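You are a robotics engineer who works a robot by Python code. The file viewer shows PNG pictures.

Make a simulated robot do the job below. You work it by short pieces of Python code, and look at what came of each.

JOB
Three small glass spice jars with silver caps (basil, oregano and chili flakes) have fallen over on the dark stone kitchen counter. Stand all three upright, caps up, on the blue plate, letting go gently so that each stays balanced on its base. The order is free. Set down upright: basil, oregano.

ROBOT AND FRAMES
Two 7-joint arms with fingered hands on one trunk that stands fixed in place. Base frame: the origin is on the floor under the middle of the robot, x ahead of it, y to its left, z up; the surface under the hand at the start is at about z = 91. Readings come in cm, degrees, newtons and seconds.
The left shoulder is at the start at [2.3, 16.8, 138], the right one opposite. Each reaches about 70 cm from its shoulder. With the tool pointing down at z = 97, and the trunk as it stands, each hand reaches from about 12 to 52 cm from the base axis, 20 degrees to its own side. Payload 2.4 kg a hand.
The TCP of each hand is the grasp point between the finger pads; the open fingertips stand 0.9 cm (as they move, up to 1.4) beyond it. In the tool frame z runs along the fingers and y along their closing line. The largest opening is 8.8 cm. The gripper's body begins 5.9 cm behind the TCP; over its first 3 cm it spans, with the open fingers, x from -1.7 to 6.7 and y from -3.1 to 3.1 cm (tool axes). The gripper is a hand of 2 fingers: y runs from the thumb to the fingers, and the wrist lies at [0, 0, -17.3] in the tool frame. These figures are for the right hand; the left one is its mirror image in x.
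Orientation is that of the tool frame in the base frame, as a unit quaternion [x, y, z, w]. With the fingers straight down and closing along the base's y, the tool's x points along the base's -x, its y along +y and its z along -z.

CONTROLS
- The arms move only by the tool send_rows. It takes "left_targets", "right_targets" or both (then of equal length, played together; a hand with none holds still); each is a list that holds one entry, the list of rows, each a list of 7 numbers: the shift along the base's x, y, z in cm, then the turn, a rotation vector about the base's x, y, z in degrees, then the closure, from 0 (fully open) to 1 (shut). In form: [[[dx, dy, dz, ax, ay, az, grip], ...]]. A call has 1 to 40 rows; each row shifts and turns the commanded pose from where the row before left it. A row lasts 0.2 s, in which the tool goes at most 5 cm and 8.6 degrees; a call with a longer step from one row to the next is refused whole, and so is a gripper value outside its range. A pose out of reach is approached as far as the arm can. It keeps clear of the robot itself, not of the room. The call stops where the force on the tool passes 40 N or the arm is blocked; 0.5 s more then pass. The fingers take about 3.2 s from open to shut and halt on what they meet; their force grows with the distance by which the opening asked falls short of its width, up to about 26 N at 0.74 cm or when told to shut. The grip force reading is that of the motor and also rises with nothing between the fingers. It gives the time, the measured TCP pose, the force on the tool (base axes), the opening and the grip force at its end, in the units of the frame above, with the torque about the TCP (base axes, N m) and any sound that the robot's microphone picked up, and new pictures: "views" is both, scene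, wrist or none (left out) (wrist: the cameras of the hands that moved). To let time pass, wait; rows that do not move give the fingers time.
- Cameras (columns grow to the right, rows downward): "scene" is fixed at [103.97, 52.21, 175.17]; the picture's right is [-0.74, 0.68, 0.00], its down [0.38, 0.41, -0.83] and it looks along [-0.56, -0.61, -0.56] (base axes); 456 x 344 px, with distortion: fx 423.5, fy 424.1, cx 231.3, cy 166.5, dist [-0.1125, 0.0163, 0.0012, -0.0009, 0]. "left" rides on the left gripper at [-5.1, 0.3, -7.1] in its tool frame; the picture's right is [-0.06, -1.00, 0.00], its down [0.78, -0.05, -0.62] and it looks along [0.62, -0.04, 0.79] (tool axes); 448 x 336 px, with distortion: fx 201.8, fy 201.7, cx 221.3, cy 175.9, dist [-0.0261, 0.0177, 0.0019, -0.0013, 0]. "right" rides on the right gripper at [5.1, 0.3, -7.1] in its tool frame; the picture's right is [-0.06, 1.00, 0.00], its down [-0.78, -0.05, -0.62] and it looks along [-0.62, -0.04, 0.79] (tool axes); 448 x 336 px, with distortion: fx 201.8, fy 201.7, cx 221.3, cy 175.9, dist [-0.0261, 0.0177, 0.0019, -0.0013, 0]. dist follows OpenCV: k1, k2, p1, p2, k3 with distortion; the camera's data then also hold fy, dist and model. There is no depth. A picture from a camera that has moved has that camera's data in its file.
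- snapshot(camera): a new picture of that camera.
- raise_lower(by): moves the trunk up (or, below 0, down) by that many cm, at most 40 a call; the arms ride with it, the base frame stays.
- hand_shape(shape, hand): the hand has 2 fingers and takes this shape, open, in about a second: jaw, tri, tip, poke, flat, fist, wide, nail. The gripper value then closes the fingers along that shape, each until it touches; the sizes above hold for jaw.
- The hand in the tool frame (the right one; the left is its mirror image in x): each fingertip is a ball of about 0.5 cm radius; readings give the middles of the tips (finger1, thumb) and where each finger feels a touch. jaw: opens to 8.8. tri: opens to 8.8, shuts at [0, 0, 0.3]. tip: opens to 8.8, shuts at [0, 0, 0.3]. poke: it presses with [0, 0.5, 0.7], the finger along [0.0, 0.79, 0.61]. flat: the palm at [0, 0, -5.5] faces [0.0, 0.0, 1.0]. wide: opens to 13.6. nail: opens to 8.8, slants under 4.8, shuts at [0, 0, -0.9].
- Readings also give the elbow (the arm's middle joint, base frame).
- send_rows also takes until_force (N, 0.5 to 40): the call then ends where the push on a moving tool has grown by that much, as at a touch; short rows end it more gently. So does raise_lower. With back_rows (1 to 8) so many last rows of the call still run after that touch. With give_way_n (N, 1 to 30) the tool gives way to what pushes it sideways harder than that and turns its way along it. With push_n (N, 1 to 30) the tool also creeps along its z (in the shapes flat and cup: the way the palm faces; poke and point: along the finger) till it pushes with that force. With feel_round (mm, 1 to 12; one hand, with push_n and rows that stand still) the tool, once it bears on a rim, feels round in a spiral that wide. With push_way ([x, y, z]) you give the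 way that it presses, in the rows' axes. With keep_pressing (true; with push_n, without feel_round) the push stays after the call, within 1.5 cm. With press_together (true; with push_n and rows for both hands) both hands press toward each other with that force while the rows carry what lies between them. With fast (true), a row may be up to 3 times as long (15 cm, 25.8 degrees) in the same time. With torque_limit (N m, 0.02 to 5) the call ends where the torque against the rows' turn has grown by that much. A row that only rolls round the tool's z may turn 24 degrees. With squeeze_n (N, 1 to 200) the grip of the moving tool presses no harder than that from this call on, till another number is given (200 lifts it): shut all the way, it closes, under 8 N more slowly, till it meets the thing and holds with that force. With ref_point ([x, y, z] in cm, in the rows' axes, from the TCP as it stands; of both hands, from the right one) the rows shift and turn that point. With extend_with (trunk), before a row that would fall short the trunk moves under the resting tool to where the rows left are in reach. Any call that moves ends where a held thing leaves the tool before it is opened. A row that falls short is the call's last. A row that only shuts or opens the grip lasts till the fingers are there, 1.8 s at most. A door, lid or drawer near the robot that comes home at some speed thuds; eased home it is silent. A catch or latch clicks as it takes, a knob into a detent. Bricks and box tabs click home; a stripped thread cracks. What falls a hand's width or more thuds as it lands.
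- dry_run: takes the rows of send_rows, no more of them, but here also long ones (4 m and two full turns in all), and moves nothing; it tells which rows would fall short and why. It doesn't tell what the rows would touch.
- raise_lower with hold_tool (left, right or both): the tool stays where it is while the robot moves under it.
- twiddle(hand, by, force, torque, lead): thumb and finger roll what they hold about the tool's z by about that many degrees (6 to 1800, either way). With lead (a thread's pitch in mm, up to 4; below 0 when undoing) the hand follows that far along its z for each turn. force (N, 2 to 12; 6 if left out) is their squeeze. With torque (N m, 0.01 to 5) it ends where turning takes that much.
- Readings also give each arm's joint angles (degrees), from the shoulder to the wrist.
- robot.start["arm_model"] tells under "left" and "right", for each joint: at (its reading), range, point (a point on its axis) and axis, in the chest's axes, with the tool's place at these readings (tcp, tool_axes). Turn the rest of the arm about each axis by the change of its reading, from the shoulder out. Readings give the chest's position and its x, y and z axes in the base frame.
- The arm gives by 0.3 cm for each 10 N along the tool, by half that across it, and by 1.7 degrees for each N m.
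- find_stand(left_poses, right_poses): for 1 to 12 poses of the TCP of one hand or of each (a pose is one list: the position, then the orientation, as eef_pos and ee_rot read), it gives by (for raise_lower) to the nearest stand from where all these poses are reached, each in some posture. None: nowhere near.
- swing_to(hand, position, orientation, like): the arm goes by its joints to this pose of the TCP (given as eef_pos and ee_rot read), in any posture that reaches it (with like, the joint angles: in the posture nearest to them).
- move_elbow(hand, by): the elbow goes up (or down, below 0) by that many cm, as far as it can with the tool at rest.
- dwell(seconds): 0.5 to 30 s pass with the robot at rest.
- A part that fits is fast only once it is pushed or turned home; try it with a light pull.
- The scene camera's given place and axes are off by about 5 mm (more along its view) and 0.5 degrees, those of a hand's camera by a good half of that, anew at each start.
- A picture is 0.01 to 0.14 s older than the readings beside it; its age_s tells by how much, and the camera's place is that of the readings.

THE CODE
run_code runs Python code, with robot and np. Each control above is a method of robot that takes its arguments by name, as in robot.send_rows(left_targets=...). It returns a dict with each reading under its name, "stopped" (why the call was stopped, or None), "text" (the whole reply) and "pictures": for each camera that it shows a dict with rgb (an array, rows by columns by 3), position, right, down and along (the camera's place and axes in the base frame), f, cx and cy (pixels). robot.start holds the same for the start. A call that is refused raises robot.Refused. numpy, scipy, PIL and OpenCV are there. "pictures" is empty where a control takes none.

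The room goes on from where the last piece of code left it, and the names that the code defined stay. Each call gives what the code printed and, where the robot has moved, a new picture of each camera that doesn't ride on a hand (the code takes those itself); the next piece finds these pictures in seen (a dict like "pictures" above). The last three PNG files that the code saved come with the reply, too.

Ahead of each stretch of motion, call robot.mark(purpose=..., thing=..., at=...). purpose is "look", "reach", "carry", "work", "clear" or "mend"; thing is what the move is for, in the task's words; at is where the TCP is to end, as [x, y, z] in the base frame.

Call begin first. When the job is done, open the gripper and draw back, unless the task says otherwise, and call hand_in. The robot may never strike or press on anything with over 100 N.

Request:
begin()

```text
The code runs in /workdir/runs/start0.
clock: 0.0
left_eef_pos: [35.74, -3.11, 131.64]
left_ee_rot: [0.0, 1.0, 0.001, -0.001]
left_force: [-0.2, 0.3, 0.4]
left_wrist_torque: [-0.02, -0.01, -0.03]
left_opening: 8.79
left_finger_force: 0.1
left_shape: jaw
left_fingertips: [[-0.05, 4.89, 0.29], [0.0, -4.96, 0.34]]
left_joint angles: [90.1, 10.6, -66.2, 92.4, -89.5, 113.7, -8.2]
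left_elbow: [29.18, 19.15, 138.82]
right_eef_pos: [29.26, -34.47, 130.15]
right_ee_rot: [-0.001, 1.0, -0.001, -0.001]
right_force: [0.1, 1.1, 0.2]
right_wrist_torque: [0.02, -0.01, -0.02]
right_opening: 8.8
right_finger_force: 0.0
right_shape: jaw
right_fingertips: [[-0.01, 4.9, 0.38], [0.01, -4.88, 0.25]]
right_joint angles: [56.6, 81.5, -31.1, 113.4, -84.3, 114.9, 120.7]
right_elbow: [8.02, -43.12, 136.86]
trunk travel left (down, up): [-60.8, 24.2]
chest position: [0.6, -0.25, 137.99]
chest axes: [[0.9999, 0.0004, -0.0129], [-0.0004, 1.0, 0.0016], [0.0129, -0.0016, 0.9999]]
at 0 s; pictures: scene
```

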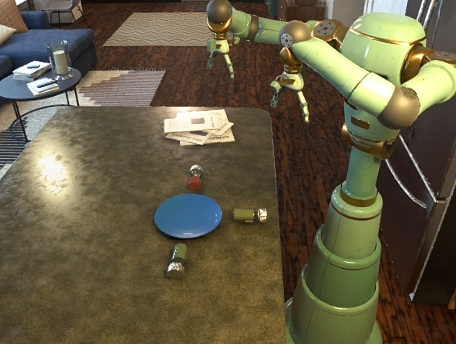

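```python
from PIL import Image
import cv2
print(robot.start.keys())
print(robot.start['arm_model'])
P={}
for c in ['scene','left','right']:
    r=robot.snapshot(camera=c)
    P[c]=r['pictures'][c]
    print({k:v for k,v in P[c].items() if k!='rgb'})
def save(img,name,box=None,s=2):
    im=Image.fromarray(img)
    if box: im=im.crop(box)
    im=im.resize((im.width*s,im.height*s),Image.BICUBIC); im.save(name)
save(P['scene']['rgb'],'s.png',(130,150,290,295),6)
save(P['left']['rgb'],'l.png');save(P['right']['rgb'],'r.png')
```

```text
dict_keys(['stopped', 'text', 'clock', 'left_eef_pos', 'left_ee_rot', 'left_force', 'left_wrist_torque', 'left_opening', 'left_finger_force', 'left_shape', 'left_fingertips', 'left_joint angles', 'left_elbow', 'right_eef_pos', 'right_ee_rot', 'right_force', 'right_wrist_torque', 'right_opening', 'right_finger_force', 'right_shape', 'right_fingertips', 'right_joint angles', 'right_elbow', 'trunk travel left (down, up)', 'chest position', 'chest axes', 'pictures', 'arm_model'])
{'left': {'at': [90.14, 10.65, -66.15, 92.36, -89.53, 113.72, -8.24], 'range': [[-66.0, 170.0], [-23.0, 147.0], [-147.0, 147.0], [2.0, 144.0], [-164.0, 164.0], [-115.0, 115.0], [-172.0, 172.0]], 'point': [[1.6, 10.6, 0.02], [1.6, 17.01, 0.01], [9.57, 18.5, 0.05], [28.63, 19.53, 1.26], [32.35, 12.71, 4.56], [34.49, -2.65, 11.46], [34.58, -2.66, 5.96]], 'axis': [[0.0, -1.0, 0.0016], [-0.0053, 0.0016, 1.0], [-0.9828, -0.1848, -0.0049], [0.0796, -0.3988, -0.9136], [-0.1261, 0.9051, -0.4061], [0.9894, 0.1443, 0.0143], [-0.0147, 0.0021, 0.9999]], 'slides': [False, False, False, False, False, False, False], 'tcp': [34.75, -2.69, -5.85], 'tool_axes': [[-0.9999, -0.0009, -0.0147], [-0.0009, 1.0, -0.0022], [0.0147, -0.0021, -0.9999]]}, 'right': {'at': [56.57, 81.47, -31.11, 113.41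, -84.26, 114.91, 120.65], 'range': [[-66.0, 170.0], [-23.0, 147.0], [-147.0, 147.0], [2.0, 144.0], [-164.0, 164.0], [-115.0, 115.0], [-172.0, 172.0]], 'point': [[1.6, -10.15, 0.05], [1.6, -16.56, 0.06], [2.6, -24.58, -0.58], [7.41, -43.09, -0.9], [14.88, -41.79, 2.82], [28.02, -33.92, 10.15], [28.1, -33.93, 4.65]], 'axis': [[0.0, -1.0, 0.0016], [-0.5485, -0.0013, -0.8361], [0.124, -0.9891, -0.0797], [-0.4246, -0.1255, 0.8966], [0.7737, 0.4639, 0.4314], [-0.5102, 0.86, -0.0097], [0.0146, -0.0026, -0.9999]], 'slides': [False, False, False, False, False, False, False], 'tcp': [28.27, -33.96, -7.16], 'tool_axes': [[-0.9999, -0.0006, -0.0146], [-0.0006, 1.0, -0.0026], [0.0146, -0.0026, -0.9999]]}}
{'position': array([103.97,  52.21, 175.17]), 'right': array([-0.7359,  0.6771,  0.    ]), 'down': array([ 0.3761,  0.4088, -0.8315]), 'along': array([-0.563 , -0.6119, -0.5555]), 'f': 423.5, 'cx': 231.3, 'cy': 166.5, 'fy': 424.1, 'dist': array([-0.1125,  0.0163,  0.0012, -0.0009,  0.    ]), 'model': 'radial', 'age_s': 0.078}
{'position': array([ 40.77,  -2.87, 138.41]), 'right': array([ 0.064, -0.998,  0.   ]), 'down': array([-0.7825, -0.0501,  0.6206]), 'along': array([-0.6193, -0.0397, -0.7841]), 'f': 201.8, 'cx': 221.3, 'cy': 175.9, 'fy': 201.7, 'dist': array([-0.0261,  0.0177,  0.0019, -0.0013,  0.    ]), 'model': 'radial', 'age_s': 0.041}
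{'position': array([ 24.26, -34.16, 137.38]), 'right': array([5.870e-02, 9.982e-01, 5.000e-04]), 'down': array([ 0.7856, -0.0465,  0.617 ]), 'along': array([ 0.616 , -0.0359, -0.787 ]), 'f': 201.8, 'cx': 221.3, 'cy': 175.9, 'fy': 201.7, 'dist': array([-0.0261,  0.0177,  0.0019, -0.0013,  0.    ]), 'model': 'radial', 'age_s': 0.051}
at 0 s; pictures: s.png, l.png, r.png
```

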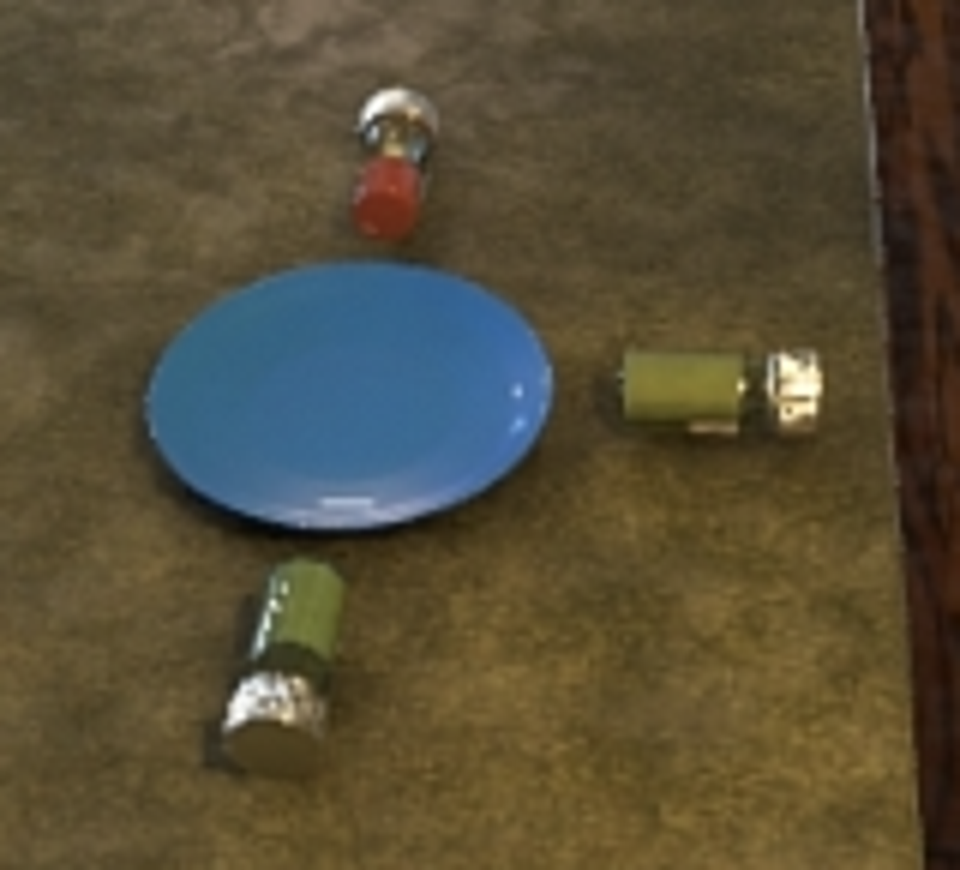

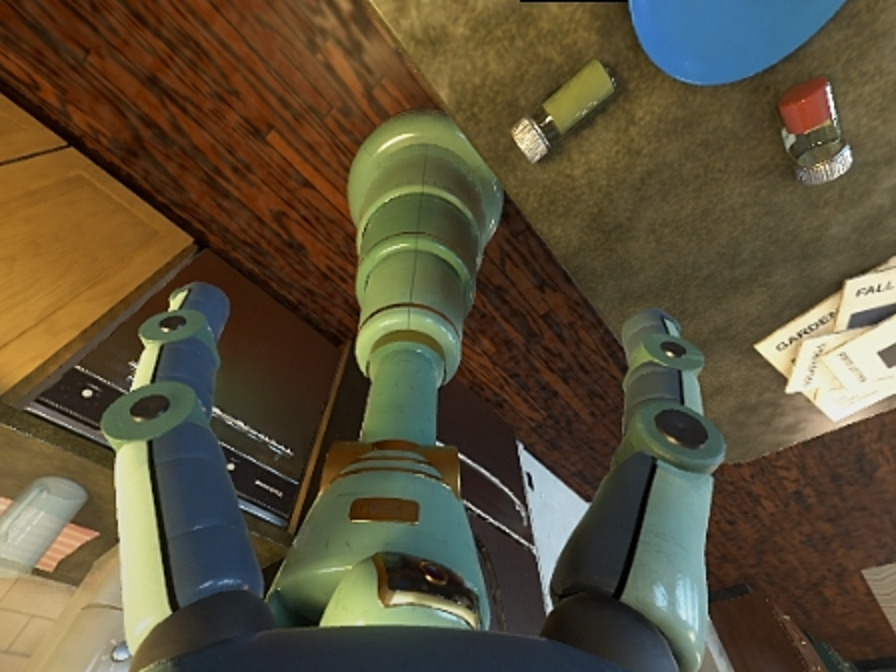

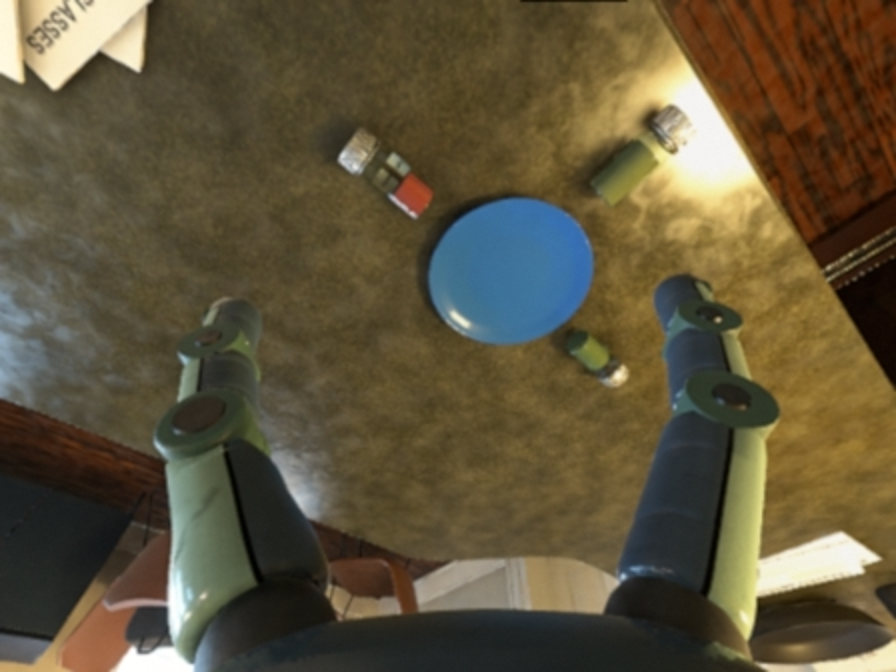

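```python
def ray(p,u,v):
    K=np.array([[p['f'],0,p['cx']],[0,p['fy'],p['cy']],[0,0,1]])
    n=cv2.undistortPoints(np.array([[[u,v]]],float),K,np.array(p['dist'],float))[0,0]
    d=n[0]*np.array(p['right'])+n[1]*np.array(p['down'])+np.array(p['along'])
    return np.array(p['position'],float),d/np.linalg.norm(d)
def onz(p,u,v,z):
    o,d=ray(p,u,v); return o+d*(z-o[2])/d[2]
def proj(p,X):
    X=np.atleast_2d(X)-np.array(p['position'])
    c=np.stack([X@p['right'],X@p['down'],X@p['along']],1)
    x=c[:,0]/c[:,2];y=c[:,1]/c[:,2];k1,k2,p1,p2,k3=p['dist'];r2=x*x+y*y
    f=1+k1*r2+k2*r2*r2
    return np.stack([p['f']*(x*f+2*p1*x*y+p2*(r2+2*x*x))+p['cx'],p['fy']*(y*f+p1*(r2+2*y*y)+2*p2*x*y)+p['cy']],1)
def tri(*obs):
    A=np.zeros((3,3));b=np.zeros(3);L=[]
    for p,u,v in obs:
        o,d=ray(p,u,v);M=np.eye(3)-np.outer(d,d);A+=M;b+=M@o;L.append((o,M))
    X=np.linalg.solve(A,b)
    return X.round(2),[round(float(np.linalg.norm(M@(X-o))),2) for o,M in L]
S=lambda u,v:(P['scene'],130+(u+.5)/6-.5,150+(v+.5)/6-.5)
Lc=lambda u,v:(P['left'],(u+.5)/2-.5,(v+.5)/2-.5)
Rc=lambda u,v:(P['right'],(u+.5)/2-.5,(v+.5)/2-.5)
print('chili cap',tri(S(398,122),Lc(823,163),Rc(359,151)))
print('chili red',tri(S(387,198),Lc(806,106),Rc(411,196)))
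print('A cap',tri(S(795,390),Lc(531,139),Rc(672,128)))
print('A green',tri(S(684,386),Lc(579,96),Rc(625,172)))
print('B cap',tri(S(275,725),Rc(614,374)))
print('B green',tri(S(298,610),Rc(588,351)))
print('plate',tri(S(350,395),Rc(511,271)))
save(P['left']['rgb'],'l.png',(240,0,448,110),5);save(P['right']['rgb'],'r.png',(160,40,360,205),5)
```

```text
chili cap (array([ 32.74, -42.82,  94.36]), [0.41, 0.57, 0.31])
chili red (array([ 37.42, -38.15,  93.95]), [0.34, 0.53, 0.28])
A cap (array([ 32.58, -12.29,  93.74]), [0.39, 0.69, 0.41])
A green (array([ 36.5 , -16.06,  93.9 ]), [0.37, 0.77, 0.51])
B cap (array([ 64.  , -11.91,  93.75]), [0.22, 0.22])
B green (array([ 59.32, -16.48,  94.02]), [0.22, 0.22])
plate (array([ 47.53, -27.55,  92.73]), [0.51, 0.51])
at 0 s; pictures: l.png, r.png
```

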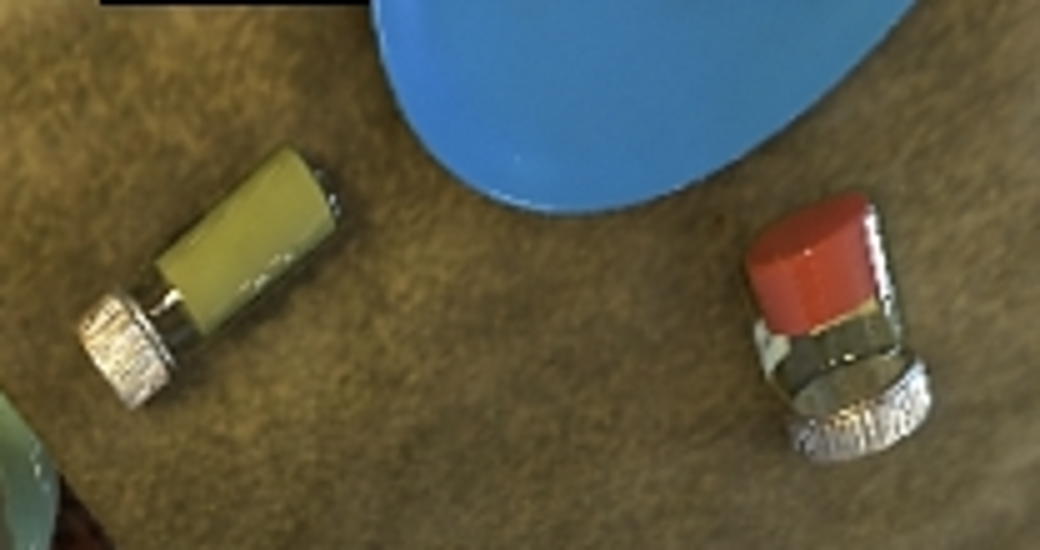

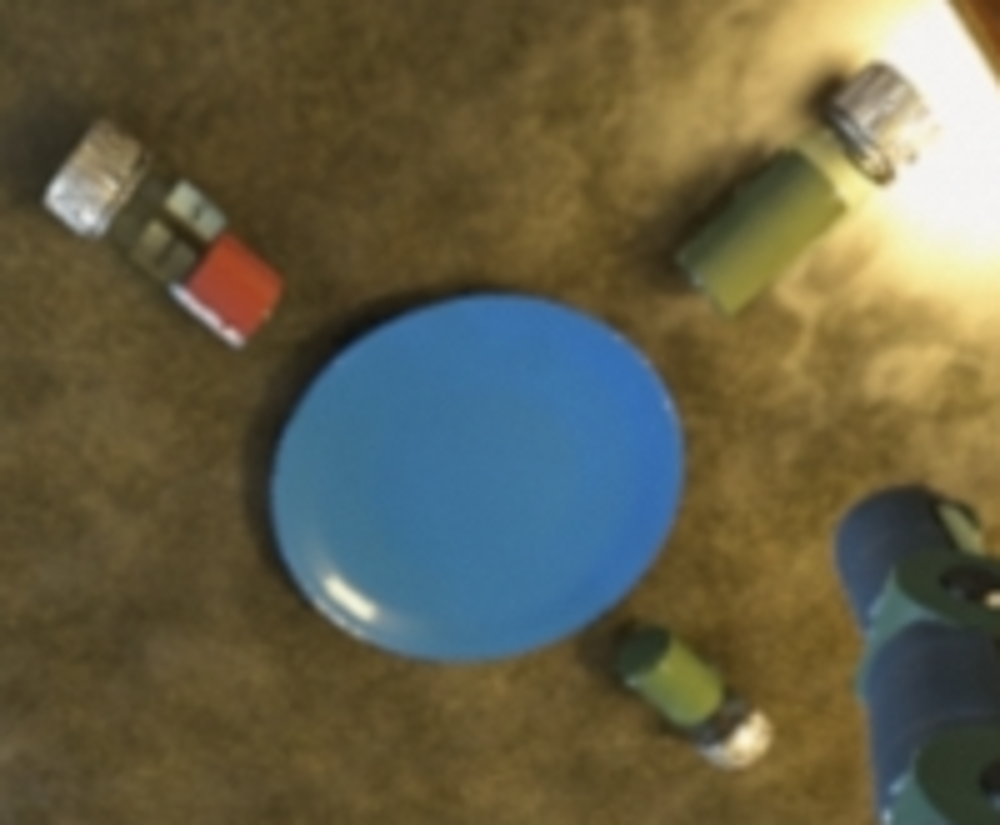

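```python
L5=lambda u,v:(P['left'],240+(u+.5)/5-.5,(v+.5)/5-.5)
R5=lambda u,v:(P['right'],160+(u+.5)/5-.5,40+(v+.5)/5-.5)
print('chili cap',tri(L5(860,405),R5(95,180)))
print('chili red',tri(L5(812,262),R5(231,286)))
print('A cap',tri(L5(127,350),R5(880,122)))
print('A green',tri(L5(247,240),R5(762,230)))
for z in (93.2,93.7):
    print(z)
    for n,pts in dict(chili=[(72,160),(262,318),(105,120),(45,203)],A=[(908,95),(700,290),(793,150),(845,205)],B=[(745,745),(643,655),(735,737)]).items():
        print(n,[onz(*R5(*p),z).round(2)[:2].tolist() for p in pts])
    print('A left',[onz(*L5(*p),z).round(2)[:2].tolist() for p in [(105,368),(318,180),(157,265),(205,333),(113,290),(172,375)]])
    print('scene',[onz(*S(*p),z).round(2)[:2].tolist() for p in [(820,390),(620,385),(272,745),(308,585),(383,215),(400,113)]])
def rim(p):
    im=p['rgb'].astype(int); m=((im[...,2]-im[...,0])>30).astype(np.uint8)
    n,lab,st,cen=cv2.connectedComponentsWithStats(m)
    c=proj(p,[45,-27,92])[0] if p is not P['left'] else (360,10)
    l=lab[int(c[1]),int(c[0])]
    cs,_=cv2.findContours((lab==l).astype(np.uint8),cv2.RETR_EXTERNAL,cv2.CHAIN_APPROX_NONE)
    q=max(cs,key=len)[:,0]; return q[q[:,1]>2]
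for c in P:
    q=rim(P[c])
    for z in (92,92.5,93,93.5):
        X=np.array([onz(P[c],u,v,z)[:2] for u,v in q])
        A=np.c_[2*X,np.ones(len(X))];s=np.linalg.lstsq(A,(X**2).sum(1),rcond=None)[0]
        print(c,z,s[:2].round(2),np.sqrt(s[2]+s[:2]@s[:2]).round(2))
from scipy.spatial.transform import Rotation as Ro
def frame(z,y):
    z=np.array(z,float);z/=np.linalg.norm(z);y=np.array(y,float);y-=z*(y@z);y/=np.linalg.norm(y)
    return np.stack([np.cross(y,z),y,z],1)
def pose(p,Rm): return [*map(float,p),*map(float,Ro.from_matrix(Rm).as_quat())]
aB=np.array([1,1,0])/2**.5
for roll in (0,15,25,30,35,40):
  for sg in (1,-1):
    Rm=Ro.from_rotvec(-aB*np.radians(roll)).as_matrix()@frame([0,0,-1],sg*np.cross([0,0,1],aB))
    r=robot.find_stand(right_poses=[pose([60.3,-15.6,93.5],Rm)])
    print(roll,sg,Rm[:,2].round(2),r['text'])
```

```text
chili cap (array([ 32.93, -43.37,  93.01]), [0.22, 0.22])
chili red (array([ 37.64, -38.4 ,  92.6 ]), [0.29, 0.29])
A cap (array([ 32.72, -12.18,  92.82]), [0.37, 0.37])
A green (array([ 36.73, -16.  ,  92.76]), [0.52, 0.52])
93.2
chili [[31.91, -44.0], [38.63, -37.01], [30.58, -42.43], [33.43, -45.42]]
A [[31.45, -11.38], [38.47, -18.12], [33.15, -15.37], [35.33, -12.76]]
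B [[65.07, -10.8], [58.07, -17.79], [64.41, -11.52]]
A left [[32.4, -11.49], [39.28, -18.24], [36.17, -12.85], [33.96, -15.28], [35.21, -11.3], [32.33, -14.3]]
scene [[30.68, -12.04], [37.73, -19.07], [64.63, -11.72], [57.69, -18.35], [37.53, -38.29], [30.63, -45.42]]
93.7
chili [[31.83, -43.89], [38.47, -36.97], [30.51, -42.34], [33.33, -45.29]]
A [[31.36, -11.64], [38.31, -18.3], [33.05, -15.58], [35.2, -13.0]]
B [[64.61, -11.06], [57.68, -17.98], [63.95, -11.77]]
A left [[32.49, -11.4], [39.3, -18.07], [36.22, -12.74], [34.03, -15.14], [35.27, -11.21], [32.42, -14.17]]
scene [[31.12, -11.65], [38.13, -18.64], [64.87, -11.33], [57.97, -17.92], [37.94, -37.74], [31.08, -44.83]]
scene 92 [ 46.87 -29.24] 10.04
scene 92.5 [ 47.21 -28.75] 9.98
scene 93 [ 47.56 -28.26] 9.92
scene 93.5 [ 47.9  -27.77] 9.86
left 92 [ 49.15 -27.99] 10.26
left 92.5 [ 49.06 -27.72] 10.15
left 93 [ 48.97 -27.45] 10.04
left 93.5 [ 48.88 -27.18] 9.93
right 92 [ 48.42 -27.03] 9.88
right 92.5 [ 48.16 -27.11] 9.77
right 93 [ 47.89 -27.19] 9.66
right 93.5 [ 47.62 -27.27] 9.56
0 1 [ 0.  0. -1.] by: None
0 -1 [ 0.  0. -1.] by: None
15 1 [ 0.18 -0.18 -0.97] by: None
15 -1 [ 0.18 -0.18 -0.97] by: None
25 1 [ 0.3  -0.3  -0.91] by: None
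25 -1 [ 0.3  -0.3  -0.91] by: None
30 1 [ 0.35 -0.35 -0.87] by: -40.0
30 -1 [ 0.35 -0.35 -0.87] by: -40.0
35 1 [ 0.41 -0.41 -0.82] by: -40.0
35 -1 [ 0.41 -0.41 -0.82] by: -40.0
40 1 [ 0.45 -0.45 -0.77] by: -40.0
40 -1 [ 0.45 -0.45 -0.77] by: -40.0
at 0 s; pictures: scene
```

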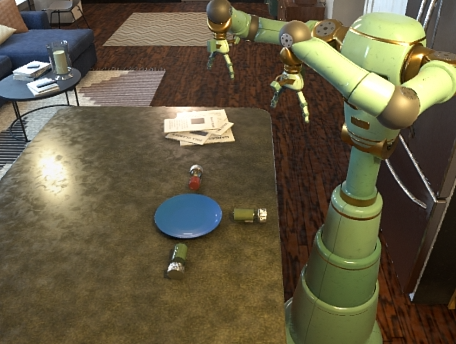

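```python
print('edge',[onz(P['scene'],u,v,91).round(1)[:2].tolist() for u,v in [(271,120),(278,220),(284,335)]])
print('papers',[onz(P['scene'],u,v,91).round(1)[:2].tolist() for u,v in [(165,137),(181,146),(235,141)]])
down=frame([0,0,-1],[0,1,0])
for x in (50,52,53,54,55,56,57,58):
    print(x,robot.find_stand(right_poses=[pose([x,-16.5,93.3],down)])['text'])
for lean in (10,15,20,25,30,40):
  out=[]
  for x in (56,57,58,59,60,61,62,63,64):
    Rm=frame([np.sin(np.radians(lean)),0,-np.cos(np.radians(lean))],[0,1,0])
    out.append((x,robot.find_stand(right_poses=[pose([x,-16.5,93.3],Rm)])['text'][4:]))
  print(lean,out)
```

```text
edge [[-18.2, -55.4], [27.9, -9.6], [56.4, 18.2]]
papers [[23.8, -74.1], [23.3, -64.1], [5.4, -52.8]]
50 by: -30.0
52 by: -30.0
53 by: -30.0
54 by: -30.0
55 by: None
56 by: None
57 by: None
58 by: None
10 [(56, '-30.0'), (57, '-30.0'), (58, 'None'), (59, 'None'), (60, 'None'), (61, 'None'), (62, 'None'), (63, 'None'), (64, 'None')]
15 [(56, '-30.0'), (57, '-30.0'), (58, '-30.0'), (59, '-40.0'), (60, 'None'), (61, 'None'), (62, 'None'), (63, 'None'), (64, 'None')]
20 [(56, '-30.0'), (57, '-30.0'), (58, '-30.0'), (59, '-30.0'), (60, '-30.0'), (61, 'None'), (62, 'None'), (63, 'None'), (64, 'None')]
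25 [(56, '-30.0'), (57, '-30.0'), (58, '-30.0'), (59, '-30.0'), (60, '-30.0'), (61, '-30.0'), (62, '-40.0'), (63, 'None'), (64, 'None')]
30 [(56, '-30.0'), (57, '-30.0'), (58, '-30.0'), (59, '-40.0'), (60, '-40.0'), (61, '-40.0'), (62, '-40.0'), (63, '-40.0'), (64, 'None')]
40 [(56, '-30.0'), (57, '-30.0'), (58, '-30.0'), (59, '-40.0'), (60, '-40.0'), (61, '-40.0'), (62, '-40.0'), (63, '-40.0'), (64, '-40.0')]
at 0 s; pictures: scene
```

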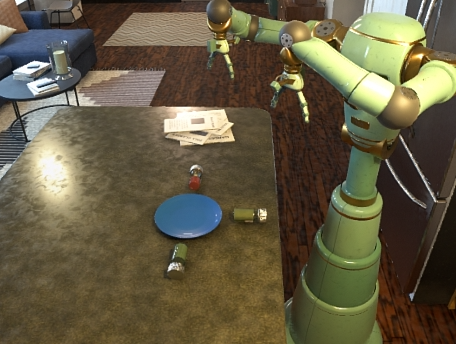

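```python
from scipy.optimize import least_squares
AM=robot.start['arm_model']; CA=np.array(robot.start['chest axes']).T; CP0=np.array(robot.start['chest position'])
def fk(h,q,dz=0):
    m=AM[h];Rm=np.eye(3);t=np.zeros(3);pts=[]
    for i in range(7):
        p=np.array(m['point'][i]);ax=np.array(m['axis'][i]);ax=ax/np.linalg.norm(ax)
        pts.append(Rm@p+t)
        Ri=Ro.from_rotvec(ax*np.radians(q[i]-m['at'][i])).as_matrix()
        t=t+Rm@(p-Ri@p);Rm=Rm@Ri
    c=CP0+[0,0,dz]
    return c+CA@(Rm@np.array(m['tcp'])+t),CA@Rm@np.array(m['tool_axes']).T,[c+CA@p for p in pts]
for h in AM: 
    p,Rm,pts=fk(h,AM[h]['at']);print(h,p.round(2),Rm.round(2).tolist(),pts[3].round(1))
def ik(h,p,Rm,q0,dz,wq=0.01):
    lo,hi=np.array(AM[h]['range']).T
    def f(q):
        a,b,_=fk(h,q,dz)
        return np.r_[a-p,20*Ro.from_matrix(b@Rm.T).as_rotvec(),wq*(q-q0)]
    s=least_squares(f,np.clip(q0,lo+.1,hi-.1),bounds=(lo,hi),max_nfev=25)
    return s.x,np.linalg.norm(s.fun[:6])
def hv(d): return np.array([np.cos(np.radians(d)),np.sin(np.radians(d)),0])
Z=np.array([0,0,1.])
def tool(h,head,pitch,cam_up=True):
    # fingers point along heading, pitch below horizontal (may pass 90); camera above or below
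    c,s=np.cos(np.radians(pitch)),np.sin(np.radians(pitch))
    z=hv(head)*c-Z*s; up=hv(head)*s+Z*c
    x=up*(1 if cam_up else -1)*(1 if h=='right' else -1)
    return np.stack([x,np.cross(z,x),z],1)
def hpr(h,head,pitch,roll=0):
    return tool(h,head,pitch)@Ro.from_rotvec([0,0,np.radians(roll)]).as_matrix()
def sim(h,q,keys,n=8):
    for k0,k1 in zip(keys[:-1],keys[1:]):
        k0=np.array(k0,float);k1=np.array(k1,float);E=0
        for s in np.linspace(0,1,n+1)[1:]:
            k=k0+(k1-k0)*s
            q,e=ik(h,k[:3],hpr(h,*k[3:6]),q,k[6]);E=max(E,e)
        print(k1.tolist(),'q',q.round(0).tolist(),'err %.2f/%.2f'%(e,E),'elbow',fk(h,q,k1[6])[2][3].round(0))
    return q
q=np.array(AM['right']['at'])
q=sim('right',q,[[29.3,-34.5,106,-180,90,0,-24],[55,-20.5,102,45,50,0,-24],[60.5,-15.3,93,45,50,0,-24],[50,-11,93,98,50,0,-24],[49.8,-9.5,93,98,120,0,-24],[49.8,-9.5,102,98,120,0,-15]])
print('B place options')
for hd in (60,30,0):
    q2=sim('right',q,[[49.8,-9.5,102,98,120,0,-15],[51.4,-26.4,97.3,hd,30,0,-15]])
q=sim('right',q,[[49.8,-9.5,102,98,120,0,-15],[51.4,-26.4,97.3,45,30,0,-15],[32,-44,100,45,45,0,-15],[35,-41,93,45,45,0,-15],[35,-41,102,45,45,0,-15]])
for sg in (1,-1):
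    sim('right',q,[[35,-41,102,45,45,0,-15],[47,-30.7,97.3,25,45,180*sg,-15]])
print('left')
q=sim('left',np.array(AM['left']['at']),[[35.7,-3.1,107.6,0,90,0,-24],[36,17,108,-30,60,0,-24],[36,17,117,-30,60,0,-15],[35,-14.5,93,-45,45,0,-15],[35,-14.5,102,-45,45,0,-15]])
for sg in (1,-1):
    sim('left',q,[[35,-14.5,102,-45,45,0,-15],[45.5,-24.9,97.3,-45,45,180*sg,-15]])
```

```text
left [ 35.27  -2.92 131.69] [[-1.0, -0.0, 0.0], [-0.0, 1.0, -0.0], [-0.0, -0.0, -1.0]] [ 29.2  19.3 138.9]
right [ 28.79 -34.19 130.41] [[-1.0, -0.0, 0.0], [-0.0, 1.0, -0.0], [-0.0, -0.0, -1.0]] [  8.  -43.3 136.9]
[55.0, -20.5, 102.0, 45.0, 50.0, 0.0, -24.0] q [81.0, 45.0, -70.0, 67.0, -84.0, 64.0, -118.0] err 0.05/0.07 elbow [ 23. -34. 112.]
[60.5, -15.3, 93.0, 45.0, 50.0, 0.0, -24.0] q [76.0, 22.0, -70.0, 33.0, -82.0, 56.0, -135.0] err 0.02/0.02 elbow [ 28. -25. 109.]
[50.0, -11.0, 93.0, 98.0, 50.0, 0.0, -24.0] q [69.0, 25.0, -56.0, 47.0, -82.0, 88.0, -172.0] err 0.25/0.25 elbow [ 27. -26. 106.]
[49.8, -9.5, 93.0, 98.0, 120.0, 0.0, -24.0] q [83.0, 5.0, -89.0, 50.0, -120.0, 103.0, -145.0] err 0.00/0.01 elbow [ 29. -17. 110.]
[49.8, -9.5, 102.0, 98.0, 120.0, 0.0, -15.0] q [83.0, 5.0, -89.0, 50.0, -120.0, 103.0, -145.0] err 0.00/0.00 elbow [ 29. -17. 119.]
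B place options
[51.4, -26.4, 97.3, 60.0, 30.0, 0.0, -15.0] q [46.0, 37.0, -22.0, 46.0, -80.0, 73.0, -172.0] err 0.31/0.31 elbow [ 20. -32. 109.]
[51.4, -26.4, 97.3, 30.0, 30.0, 0.0, -15.0] q [36.0, 54.0, -43.0, 79.0, -88.0, 28.0, -125.0] err 0.01/0.01 elbow [ 14. -38. 110.]
[51.4, -26.4, 97.3, 0.0, 30.0, 0.0, -15.0] q [28.0, 48.0, -36.0, 94.0, -163.0, 41.0, -47.0] err 0.03/0.03 elbow [ 13. -36. 107.]
[51.4, -26.4, 97.3, 45.0, 30.0, 0.0, -15.0] q [39.0, 48.0, -36.0, 65.0, -71.0, 48.0, -156.0] err 0.01/0.01 elbow [ 16. -36. 109.]
[32.0, -44.0, 100.0, 45.0, 45.0, 0.0, -15.0] q [-34.0, 73.0, 30.0, 82.0, -59.0, 64.0, -165.0] err 0.02/0.09 elbow [  1. -43. 116.]
[35.0, -41.0, 93.0, 45.0, 45.0, 0.0, -15.0] q [-7.0, 68.0, -3.0, 76.0, -63.0, 57.0, -167.0] err 0.00/0.01 elbow [  4. -42. 113.]
[35.0, -41.0, 102.0, 45.0, 45.0, 0.0, -15.0] q [-25.0, 76.0, 22.0, 86.0, -62.0, 61.0, -156.0] err 0.01/0.01 elbow [  2. -43. 117.]
[47.0, -30.7, 97.3, 25.0, 45.0, 180.0, -15.0] q [-66.0, 125.0, 21.0, 89.0, 36.0, 6.0, -22.0] err 0.01/0.04 elbow [ 18. -38. 127.]
[47.0, -30.7, 97.3, 25.0, 45.0, -180.0, -15.0] q [-63.0, 131.0, 16.0, 88.0, -164.0, -7.0, -172.0] err 2.19/4.80 elbow [ 20. -37. 129.]
left
[36.0, 17.0, 108.0, -30.0, 60.0, 0.0, -24.0] q [76.0, 64.0, -51.0, 127.0, -95.0, 89.0, -60.0] err 0.01/0.01 elbow [ 16.  40. 112.]
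[36.0, 17.0, 117.0, -30.0, 60.0, 0.0, -15.0] q [76.0, 64.0, -51.0, 127.0, -95.0, 89.0, -60.0] err 0.00/0.00 elbow [ 16.  40. 121.]
[35.0, -14.5, 93.0, -45.0, 45.0, 0.0, -15.0] q [49.0, 10.0, -84.0, 100.0, -163.0, 61.0, -42.0] err 0.01/0.01 elbow [ 23.  19. 105.]
[35.0, -14.5, 102.0, -45.0, 45.0, 0.0, -15.0] q [57.0, 10.0, -77.0, 110.0, -152.0, 75.0, -42.0] err 0.00/0.00 elbow [ 25.  19. 109.]
[45.5, -24.9, 97.3, -45.0, 45.0, 180.0, -15.0] q [95.0, -23.0, -138.0, 61.0, -137.0, 18.0, -172.0] err 2.52/2.52 elbow [ 26.   5. 123.]
[45.5, -24.9, 97.3, -45.0, 45.0, -180.0, -15.0] q [53.0, -23.0, -57.0, 48.0, -159.0, 52.0, 106.0] err 0.04/0.04 elbow [ 22.   4. 109.]
at 0 s; pictures: none, as the robot has not moved
```

```python
robot.mark(purpose='reach',thing='basil jar',at=[60.2,-15.6,93])
r=robot.raise_lower(by=-26)
print(r['text'])
P2={c:robot.snapshot(camera=c)['pictures'][c] for c in ('left','right')}
save(P2['left']['rgb'],'l.png');save(P2['right']['rgb'],'r.png')
```

```text
clock: 4.0
left_eef_pos: [35.65, -3.2, 105.52]
left_ee_rot: [0.0, 1.0, 0.001, -0.001]
left_force: [-0.3, -0.1, 0.3]
left_wrist_torque: [-0.01, 0.02, 0.01]
left_opening: 8.79
left_finger_force: 0.0
left_shape: jaw
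left_fingertips: [[-0.05, 4.89, 0.29], [0.0, -4.96, 0.34]]
left_joint angles: [98.3, 12.7, -70.2, 97.3, -84.0, 109.9, -3.7]
left_elbow: [31.26, 20.0, 114.27]
right_eef_pos: [29.25, -34.32, 104.27]
right_ee_rot: [0.0, 1.0, 0.0, -0.001]
right_force: [-0.2, -0.1, -0.8]
right_wrist_torque: [0.03, 0.0, -0.03]
right_opening: 8.8
right_finger_force: 0.1
right_shape: jaw
right_fingertips: [[-0.01, 4.9, 0.38], [-0.07, -5.0, 0.3]]
right_joint angles: [51.6, 86.6, -22.6, 117.3, -80.7, 112.4, 121.1]
right_elbow: [7.99, -43.68, 111.52]
trunk travel left (down, up): [-34.8, 50.2]
chest position: [2.53, -0.23, 111.97]
chest axes: [[0.9959, 0.0001, -0.0905], [0.0, 1.0, 0.0016], [0.0905, -0.0016, 0.9959]]
at 4 s; pictures: scene, l.png, r.png
```

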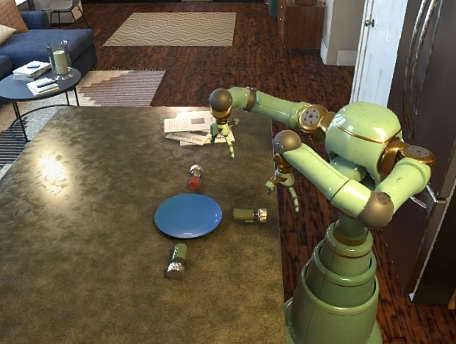

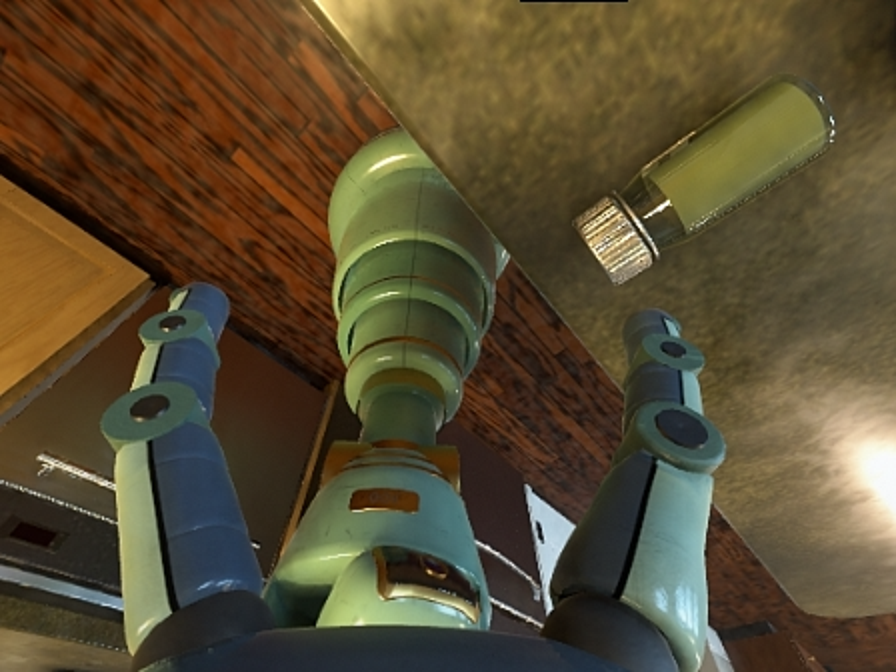

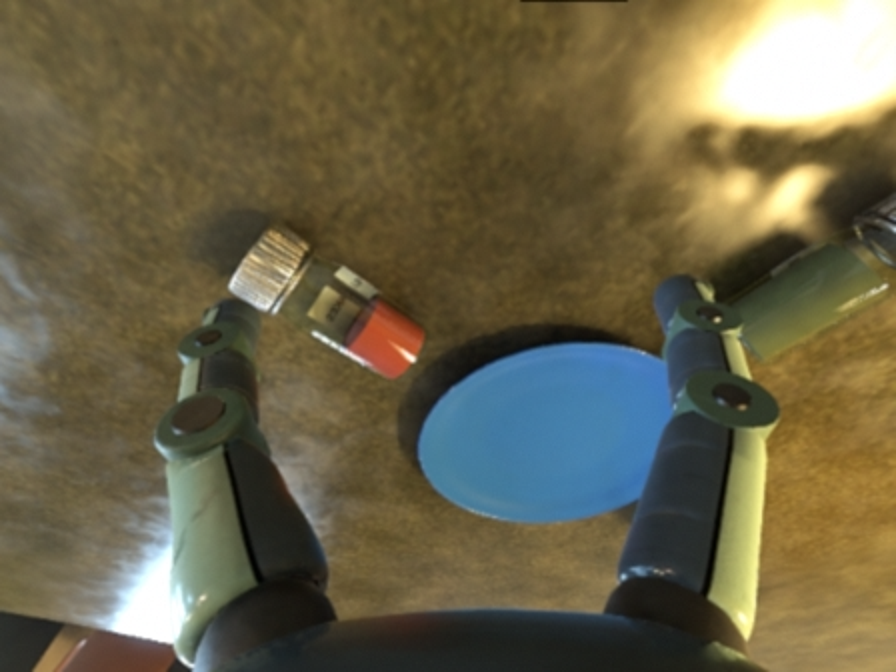

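```python
L2=lambda u,v:(P2['left'],(u+.5)/2-.5,(v+.5)/2-.5)
R2=lambda u,v:(P2['right'],(u+.5)/2-.5,(v+.5)/2-.5)
print('chili cap',tri(L5(860,405),R5(95,180),R2(270,270)))
print('chili red',tri(L5(812,262),R5(231,286),R2(385,338)))
print('A cap',tri(L5(127,350),R5(880,122),L2(616,238)))
print('A green',tri(L5(247,240),R5(762,230),L2(737,155)))
def rim2(p,uv,umax=1e9):
    im=p['rgb'].astype(int); m=((im[...,2]-im[...,0])>45).astype(np.uint8)
    n,lab,st,cen=cv2.connectedComponentsWithStats(m)
    cs,_=cv2.findContours((lab==lab[uv[1],uv[0]]).astype(np.uint8),cv2.RETR_EXTERNAL,cv2.CHAIN_APPROX_NONE)
    q=max(cs,key=len)[:,0]; return q[q[:,0]<umax]
def circ(p,q,z):
    X=np.array([onz(p,u,v,z)[:2] for u,v in q])
    A=np.c_[2*X,np.ones(len(X))];s=np.linalg.lstsq(A,(X**2).sum(1),rcond=None)[0];rr=np.sqrt(s[2]+s[:2]@s[:2])
    return s[:2].round(2),rr.round(2),np.std(np.linalg.norm(X-s[:2],axis=1)).round(2)
q=rim2(P2['right'],(270,215),315)
for z in (92,92.5,93,93.5): print(z,circ(P2['right'],q,z))
def draw(p,cyls,name,s=2,circles=(),box=None):
    im=cv2.resize(np.ascontiguousarray(p['rgb']),None,fx=s,fy=s,interpolation=cv2.INTER_CUBIC)
    th=np.linspace(0,2*np.pi,49)
    def ring(c,a,rr,col):
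        e=np.cross(a,[0.3,0.1,0.9]);e/=np.linalg.norm(e);f=np.cross(a,e)
        uv=(proj(p,c+rr*(np.outer(np.cos(th),e)+np.outer(np.sin(th),f)))+.5)*s-.5
        cv2.polylines(im,[np.round(uv).astype(np.int32)],True,col,1,cv2.LINE_AA)
    for b,a,Ln,rr in cyls:
        for d in (0,Ln-2,Ln): ring(np.array(b)+a*d,a,rr,(255,0,255))
    for c,rr in circles: ring(np.array(c,float),Z,rr,(255,255,0))
    im=Image.fromarray(im)
    if box: im=im.crop([b*s for b in box])
    im.save(name)
for z in (93,93.3):
    print('chili',[onz(*R2(*p),z).round(2)[:2].tolist() for p in [(272,225),(229,288),(313,246),(273,314),(424,330),(393,379)]])
    print('A',[onz(*L2(*p),z).round(2)[:2].tolist() for p in [(571,221),(616,286),(613,191),(661,259),(785,72),(834,140)]])
save(P2['left']['rgb'],'l.png',(270,20,440,160),6);save(P2['right']['rgb'],'r.png',(100,100,350,270),4)
```

```text
chili cap (array([ 32.92, -43.33,  92.93]), [0.28, 0.17, 0.14])
chili red (array([ 37.63, -38.26,  92.69]), [0.34, 0.28, 0.17])
A cap (array([ 32.87, -12.21,  92.64]), [0.23, 0.53, 0.31])
A green (array([ 36.99, -16.12,  92.89]), [0.23, 0.82, 0.58])
92 (array([ 49.28, -26.98]), np.float64(10.15), np.float64(0.14))
92.5 (array([ 48.63, -27.16]), np.float64(9.89), np.float64(0.14))
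93 (array([ 47.99, -27.34]), np.float64(9.63), np.float64(0.13))
93.5 (array([ 47.34, -27.52]), np.float64(9.37), np.float64(0.13))
chili [[30.57, -42.3], [33.68, -45.59], [31.72, -40.66], [35.4, -43.82], [36.98, -35.78], [40.49, -38.0]]
A [[34.02, -9.6], [30.59, -13.02], [35.59, -11.22], [32.34, -14.88], [40.6, -16.63], [38.36, -20.22]]
chili [[30.46, -42.16], [33.53, -45.4], [31.6, -40.55], [35.21, -43.66], [36.77, -35.75], [40.22, -37.94]]
A [[34.12, -9.49], [30.75, -12.86], [35.67, -11.1], [32.47, -14.7], [40.6, -16.42], [38.4, -19.96]]
at 4 s; pictures: l.png, r.png
```

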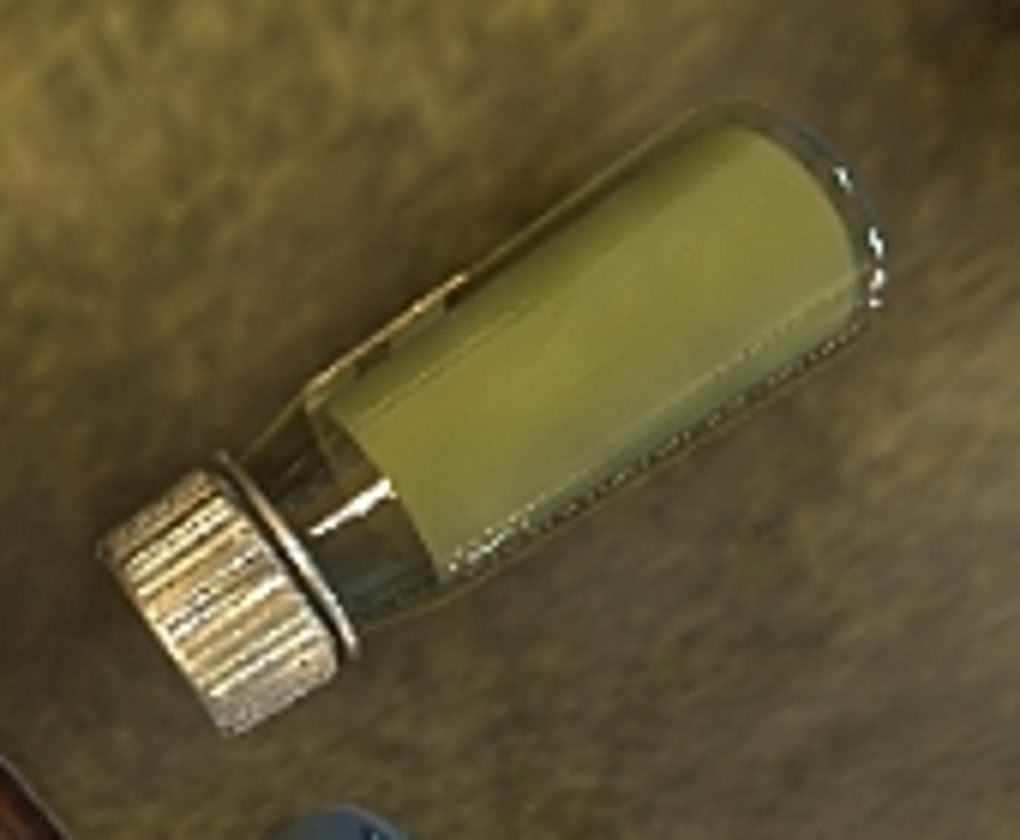

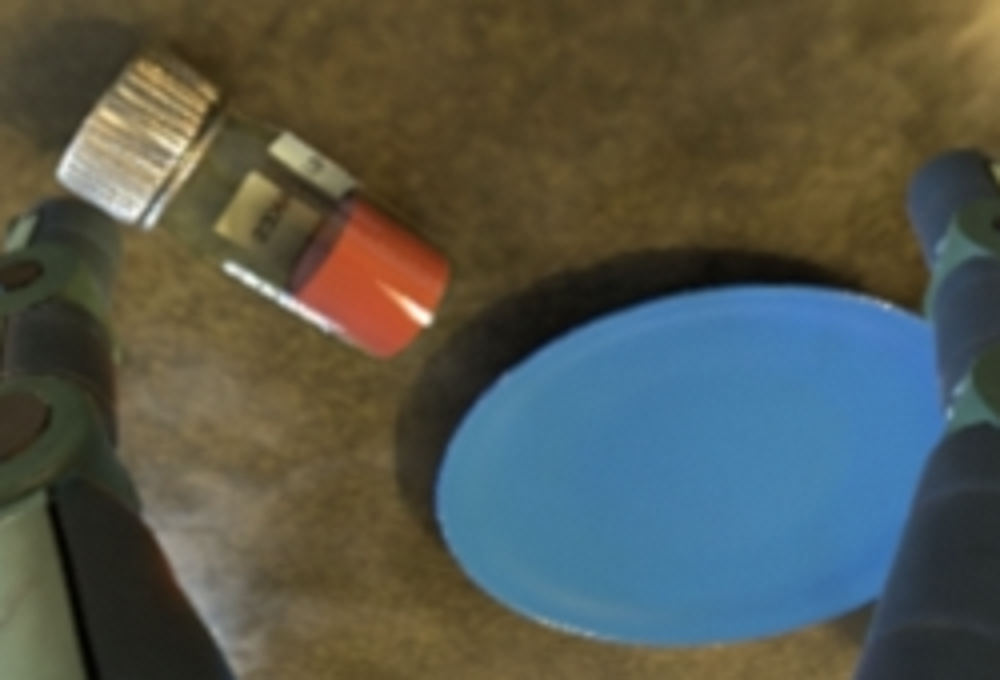

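```python
from scipy.interpolate import PchipInterpolator
last=r
def meas(h,r=None):
    r=r or last
    return np.array(r[h+'_eef_pos'],float),Ro.from_quat(r[h+'_ee_rot']).as_matrix()
CMD={h:meas(h) for h in ('left','right')}
def curve(h,keys,start=None):
    # keys: x,y,z,head,pitch,roll,grip ; the first key describes the present pose
    K=np.array(keys,float)
    d=[max(np.linalg.norm(b[:3]-a[:3])/3,np.degrees(Ro.from_matrix(hpr(h,*b[3:6])@hpr(h,*a[3:6]).T).magnitude())/8,.3) for a,b in zip(K[:-1],K[1:])]
    t=np.r_[0,np.cumsum(d)];f=PchipInterpolator(t/t[-1],K)
    p0,R0=start or CMD[h]
    dp=p0-K[0,:3];dr=Ro.from_matrix(R0@hpr(h,*K[0,3:6]).T).as_rotvec()
    assert np.linalg.norm(dp)<1.5 and np.degrees(np.linalg.norm(dr))<8,(dp,np.degrees(dr))
    def g(s):
        k=f(s);return k[:3]+dp*(1-s),Ro.from_rotvec(dr*(1-s)).as_matrix()@hpr(h,*k[3:6]),float(np.clip(k[6],0,1))
    return g
def rows_of(g,v=3.5,w=8.0,n=None):
    s=np.linspace(0,1,301);Q=[g(x) for x in s]
    c=np.r_[0,np.cumsum([max(np.linalg.norm(b[0]-a[0])/v,np.degrees(Ro.from_matrix(b[1]@a[1].T).magnitude())/w,1e-6) for a,b in zip(Q[:-1],Q[1:])])]
    prof=lambda n:np.minimum(1,np.minimum(np.arange(1,n+1),np.arange(n,0,-1))/2.6)
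    if n is None:
        n=1
        while prof(n).sum()<c[-1]: n+=1
    u=np.r_[0,np.cumsum(prof(n))];Q=[g(x) for x in np.interp(u/u[-1]*c[-1],c,s)]
    return [[*map(float,b[0]-a[0]),*map(float,np.degrees(Ro.from_matrix(b[1]@a[1].T).as_rotvec())),b[2]] for a,b in zip(Q[:-1],Q[1:])]
def brief(r,hs):
    print('t',r['clock'],'stopped',r['stopped'],{k:v for k,v in r.items() if 'sound' in k or 'touch' in k})
    for h in hs: print(h,{k[len(h)+1:]:v for k,v in r.items() if k.startswith(h+'_') and 'shape' not in k})
def send(left=None,right=None,**kw):
    global last
    a={}
    if left is not None:a['left_targets']=[left]
    if right is not None:a['right_targets']=[right]
    last=r=robot.send_rows(**a,**kw)
    hs=[]
    for h,rows in (('left',left),('right',right)):
        if rows is None: continue
        hs.append(h)
        p,Rm=CMD[h]
        for x in rows: p=p+x[:3];Rm=Ro.from_rotvec(np.radians(x[3:6])).as_matrix()@Rm
        CMD[h]=meas(h) if (r['stopped'] or np.linalg.norm(p-meas(h)[0])>.6) else (p,Rm)
        print(h,'aim',p.round(2),'ang err',np.degrees(Ro.from_matrix(meas(h)[1]@Rm.T).as_rotvec()).round(1))
    brief(r,hs);return r
kR=[[29.25,-34.32,104.27,0,90,180,0],[45,-28,103,27,68,180,.05],[57.3,-18.6,98.5,45,55,180,.12]]
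rR=rows_of(curve('right',kR))
kL=[[35.65,-3.2,105.5,0,90,0,0],[31,10,106,-45,70,0,0]]
rL=rows_of(curve('left',kL),n=len(rR))
print(len(rR),robot.dry_run(left_targets=[rL],right_targets=[rR])['text'])
def longrows(h,keys,start=None):
    p,Rm=start or CMD[h];out=[]
    for k in keys:
        R1=hpr(h,*k[3:6]);out.append([*map(float,np.array(k[:3])-p),*map(float,np.degrees(Ro.from_matrix(R1@Rm.T).as_rotvec())),0.]);p=np.array(k[:3],float);Rm=R1
    return out
print(robot.dry_run(left_targets=[longrows('left',[kL[1]]*9)],right_targets=[longrows('right',kR[1:]+[[60.4,-15.5,92.7,45,55,180],[55,-11.6,92.7,67,55,180],[48.2,-10.3,92.7,90,55,180],[48.2,-9.8,92.7,90,90,180],[48.2,-9.0,92.7,90,130,180],[48.2,-12,102,90,130,180],[51.5,-26.4,97,30,40,180]])])['text'])
```

```text
12 every row is in reach
left fingertips at the last pose, as now bent (base frame): [[34.4, 13.6, 105.8], [27.4, 6.6, 105.8]]
right fingertips at the last pose, as now bent (base frame): [[53.8, -14.9, 98.2], [60.8, -21.9, 98.3]]
every row is in reach
left fingertips at the last pose, as now bent (base frame): [[34.4, 13.6, 105.8], [27.4, 6.6, 105.8]]
right fingertips at the last pose, as now bent (base frame): [[49.1, -21.9, 96.8], [54.0, -30.5, 96.8]]
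at 4 s; pictures: scene
```

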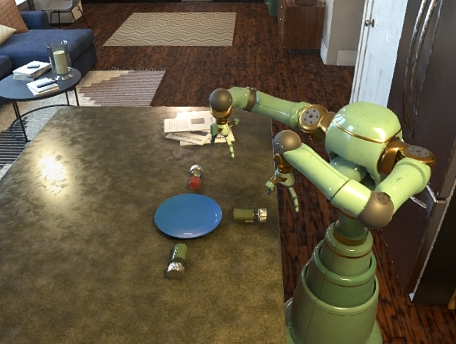

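```python
robot.mark(purpose='reach',thing='basil jar',at=[60.4,-15.5,92.8])
r=send(left=rL,right=rR,views='wrist')
P3=r['pictures']
aB=hv(45)
draw(P3['right'],[([57.9,-17.9,92.85],aB,10.7,2.3)],'r.png',2,[([48.2,-27.3,92.8],9.75)])
save(P3['right']['rgb'],'r2.png',(130,10,330,210),5)
save(P3['left']['rgb'],'l.png')
```

```text
left aim [ 31.  10. 106.] ang err [-0.   0.1 -0. ]
right aim [ 57.3 -18.6  98.5] ang err [ 0.1  0.1 -0.1]
t 7.6 stopped None {}
left {'eef_pos': [30.9, 10.16, 106.15], 'ee_rot': [0.377, 0.91, -0.067, 0.16], 'force': [0.3, 0.7, 0.0], 'wrist_torque': [0.03, 0.01, 0.01], 'opening': 8.79, 'finger_force': 0.1, 'fingertips': [[-0.05, 4.89, 0.29], [0.0, -4.96, 0.34]], 'joint angles': [99.7, 55.3, -66.3, 135.9, -80.4, 91.0, -52.4], 'elbow': [21.45, 37.69, 114.32]}
right {'eef_pos': [56.92, -18.59, 98.55], 'ee_rot': [-0.364, 0.881, 0.116, 0.277], 'force': [0.4, 0.2, 0.6], 'wrist_torque': [0.03, -0.02, -0.01], 'opening': 7.96, 'finger_force': 0.0, 'fingertips': [[-0.01, 4.41, 0.4], [0.12, -4.5, 0.45]], 'joint angles': [72.3, 35.0, -41.6, 68.0, -107.4, 80.8, 65.1], 'elbow': [26.5, -30.84, 104.87]}
code7:25: RuntimeWarning: invalid value encountered in cast
  cv2.polylines(im,[np.round(uv).astype(np.int32)],True,col,1,cv2.LINE_AA)
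at 8 s; pictures: scene, r.png, r2.png, l.png
```

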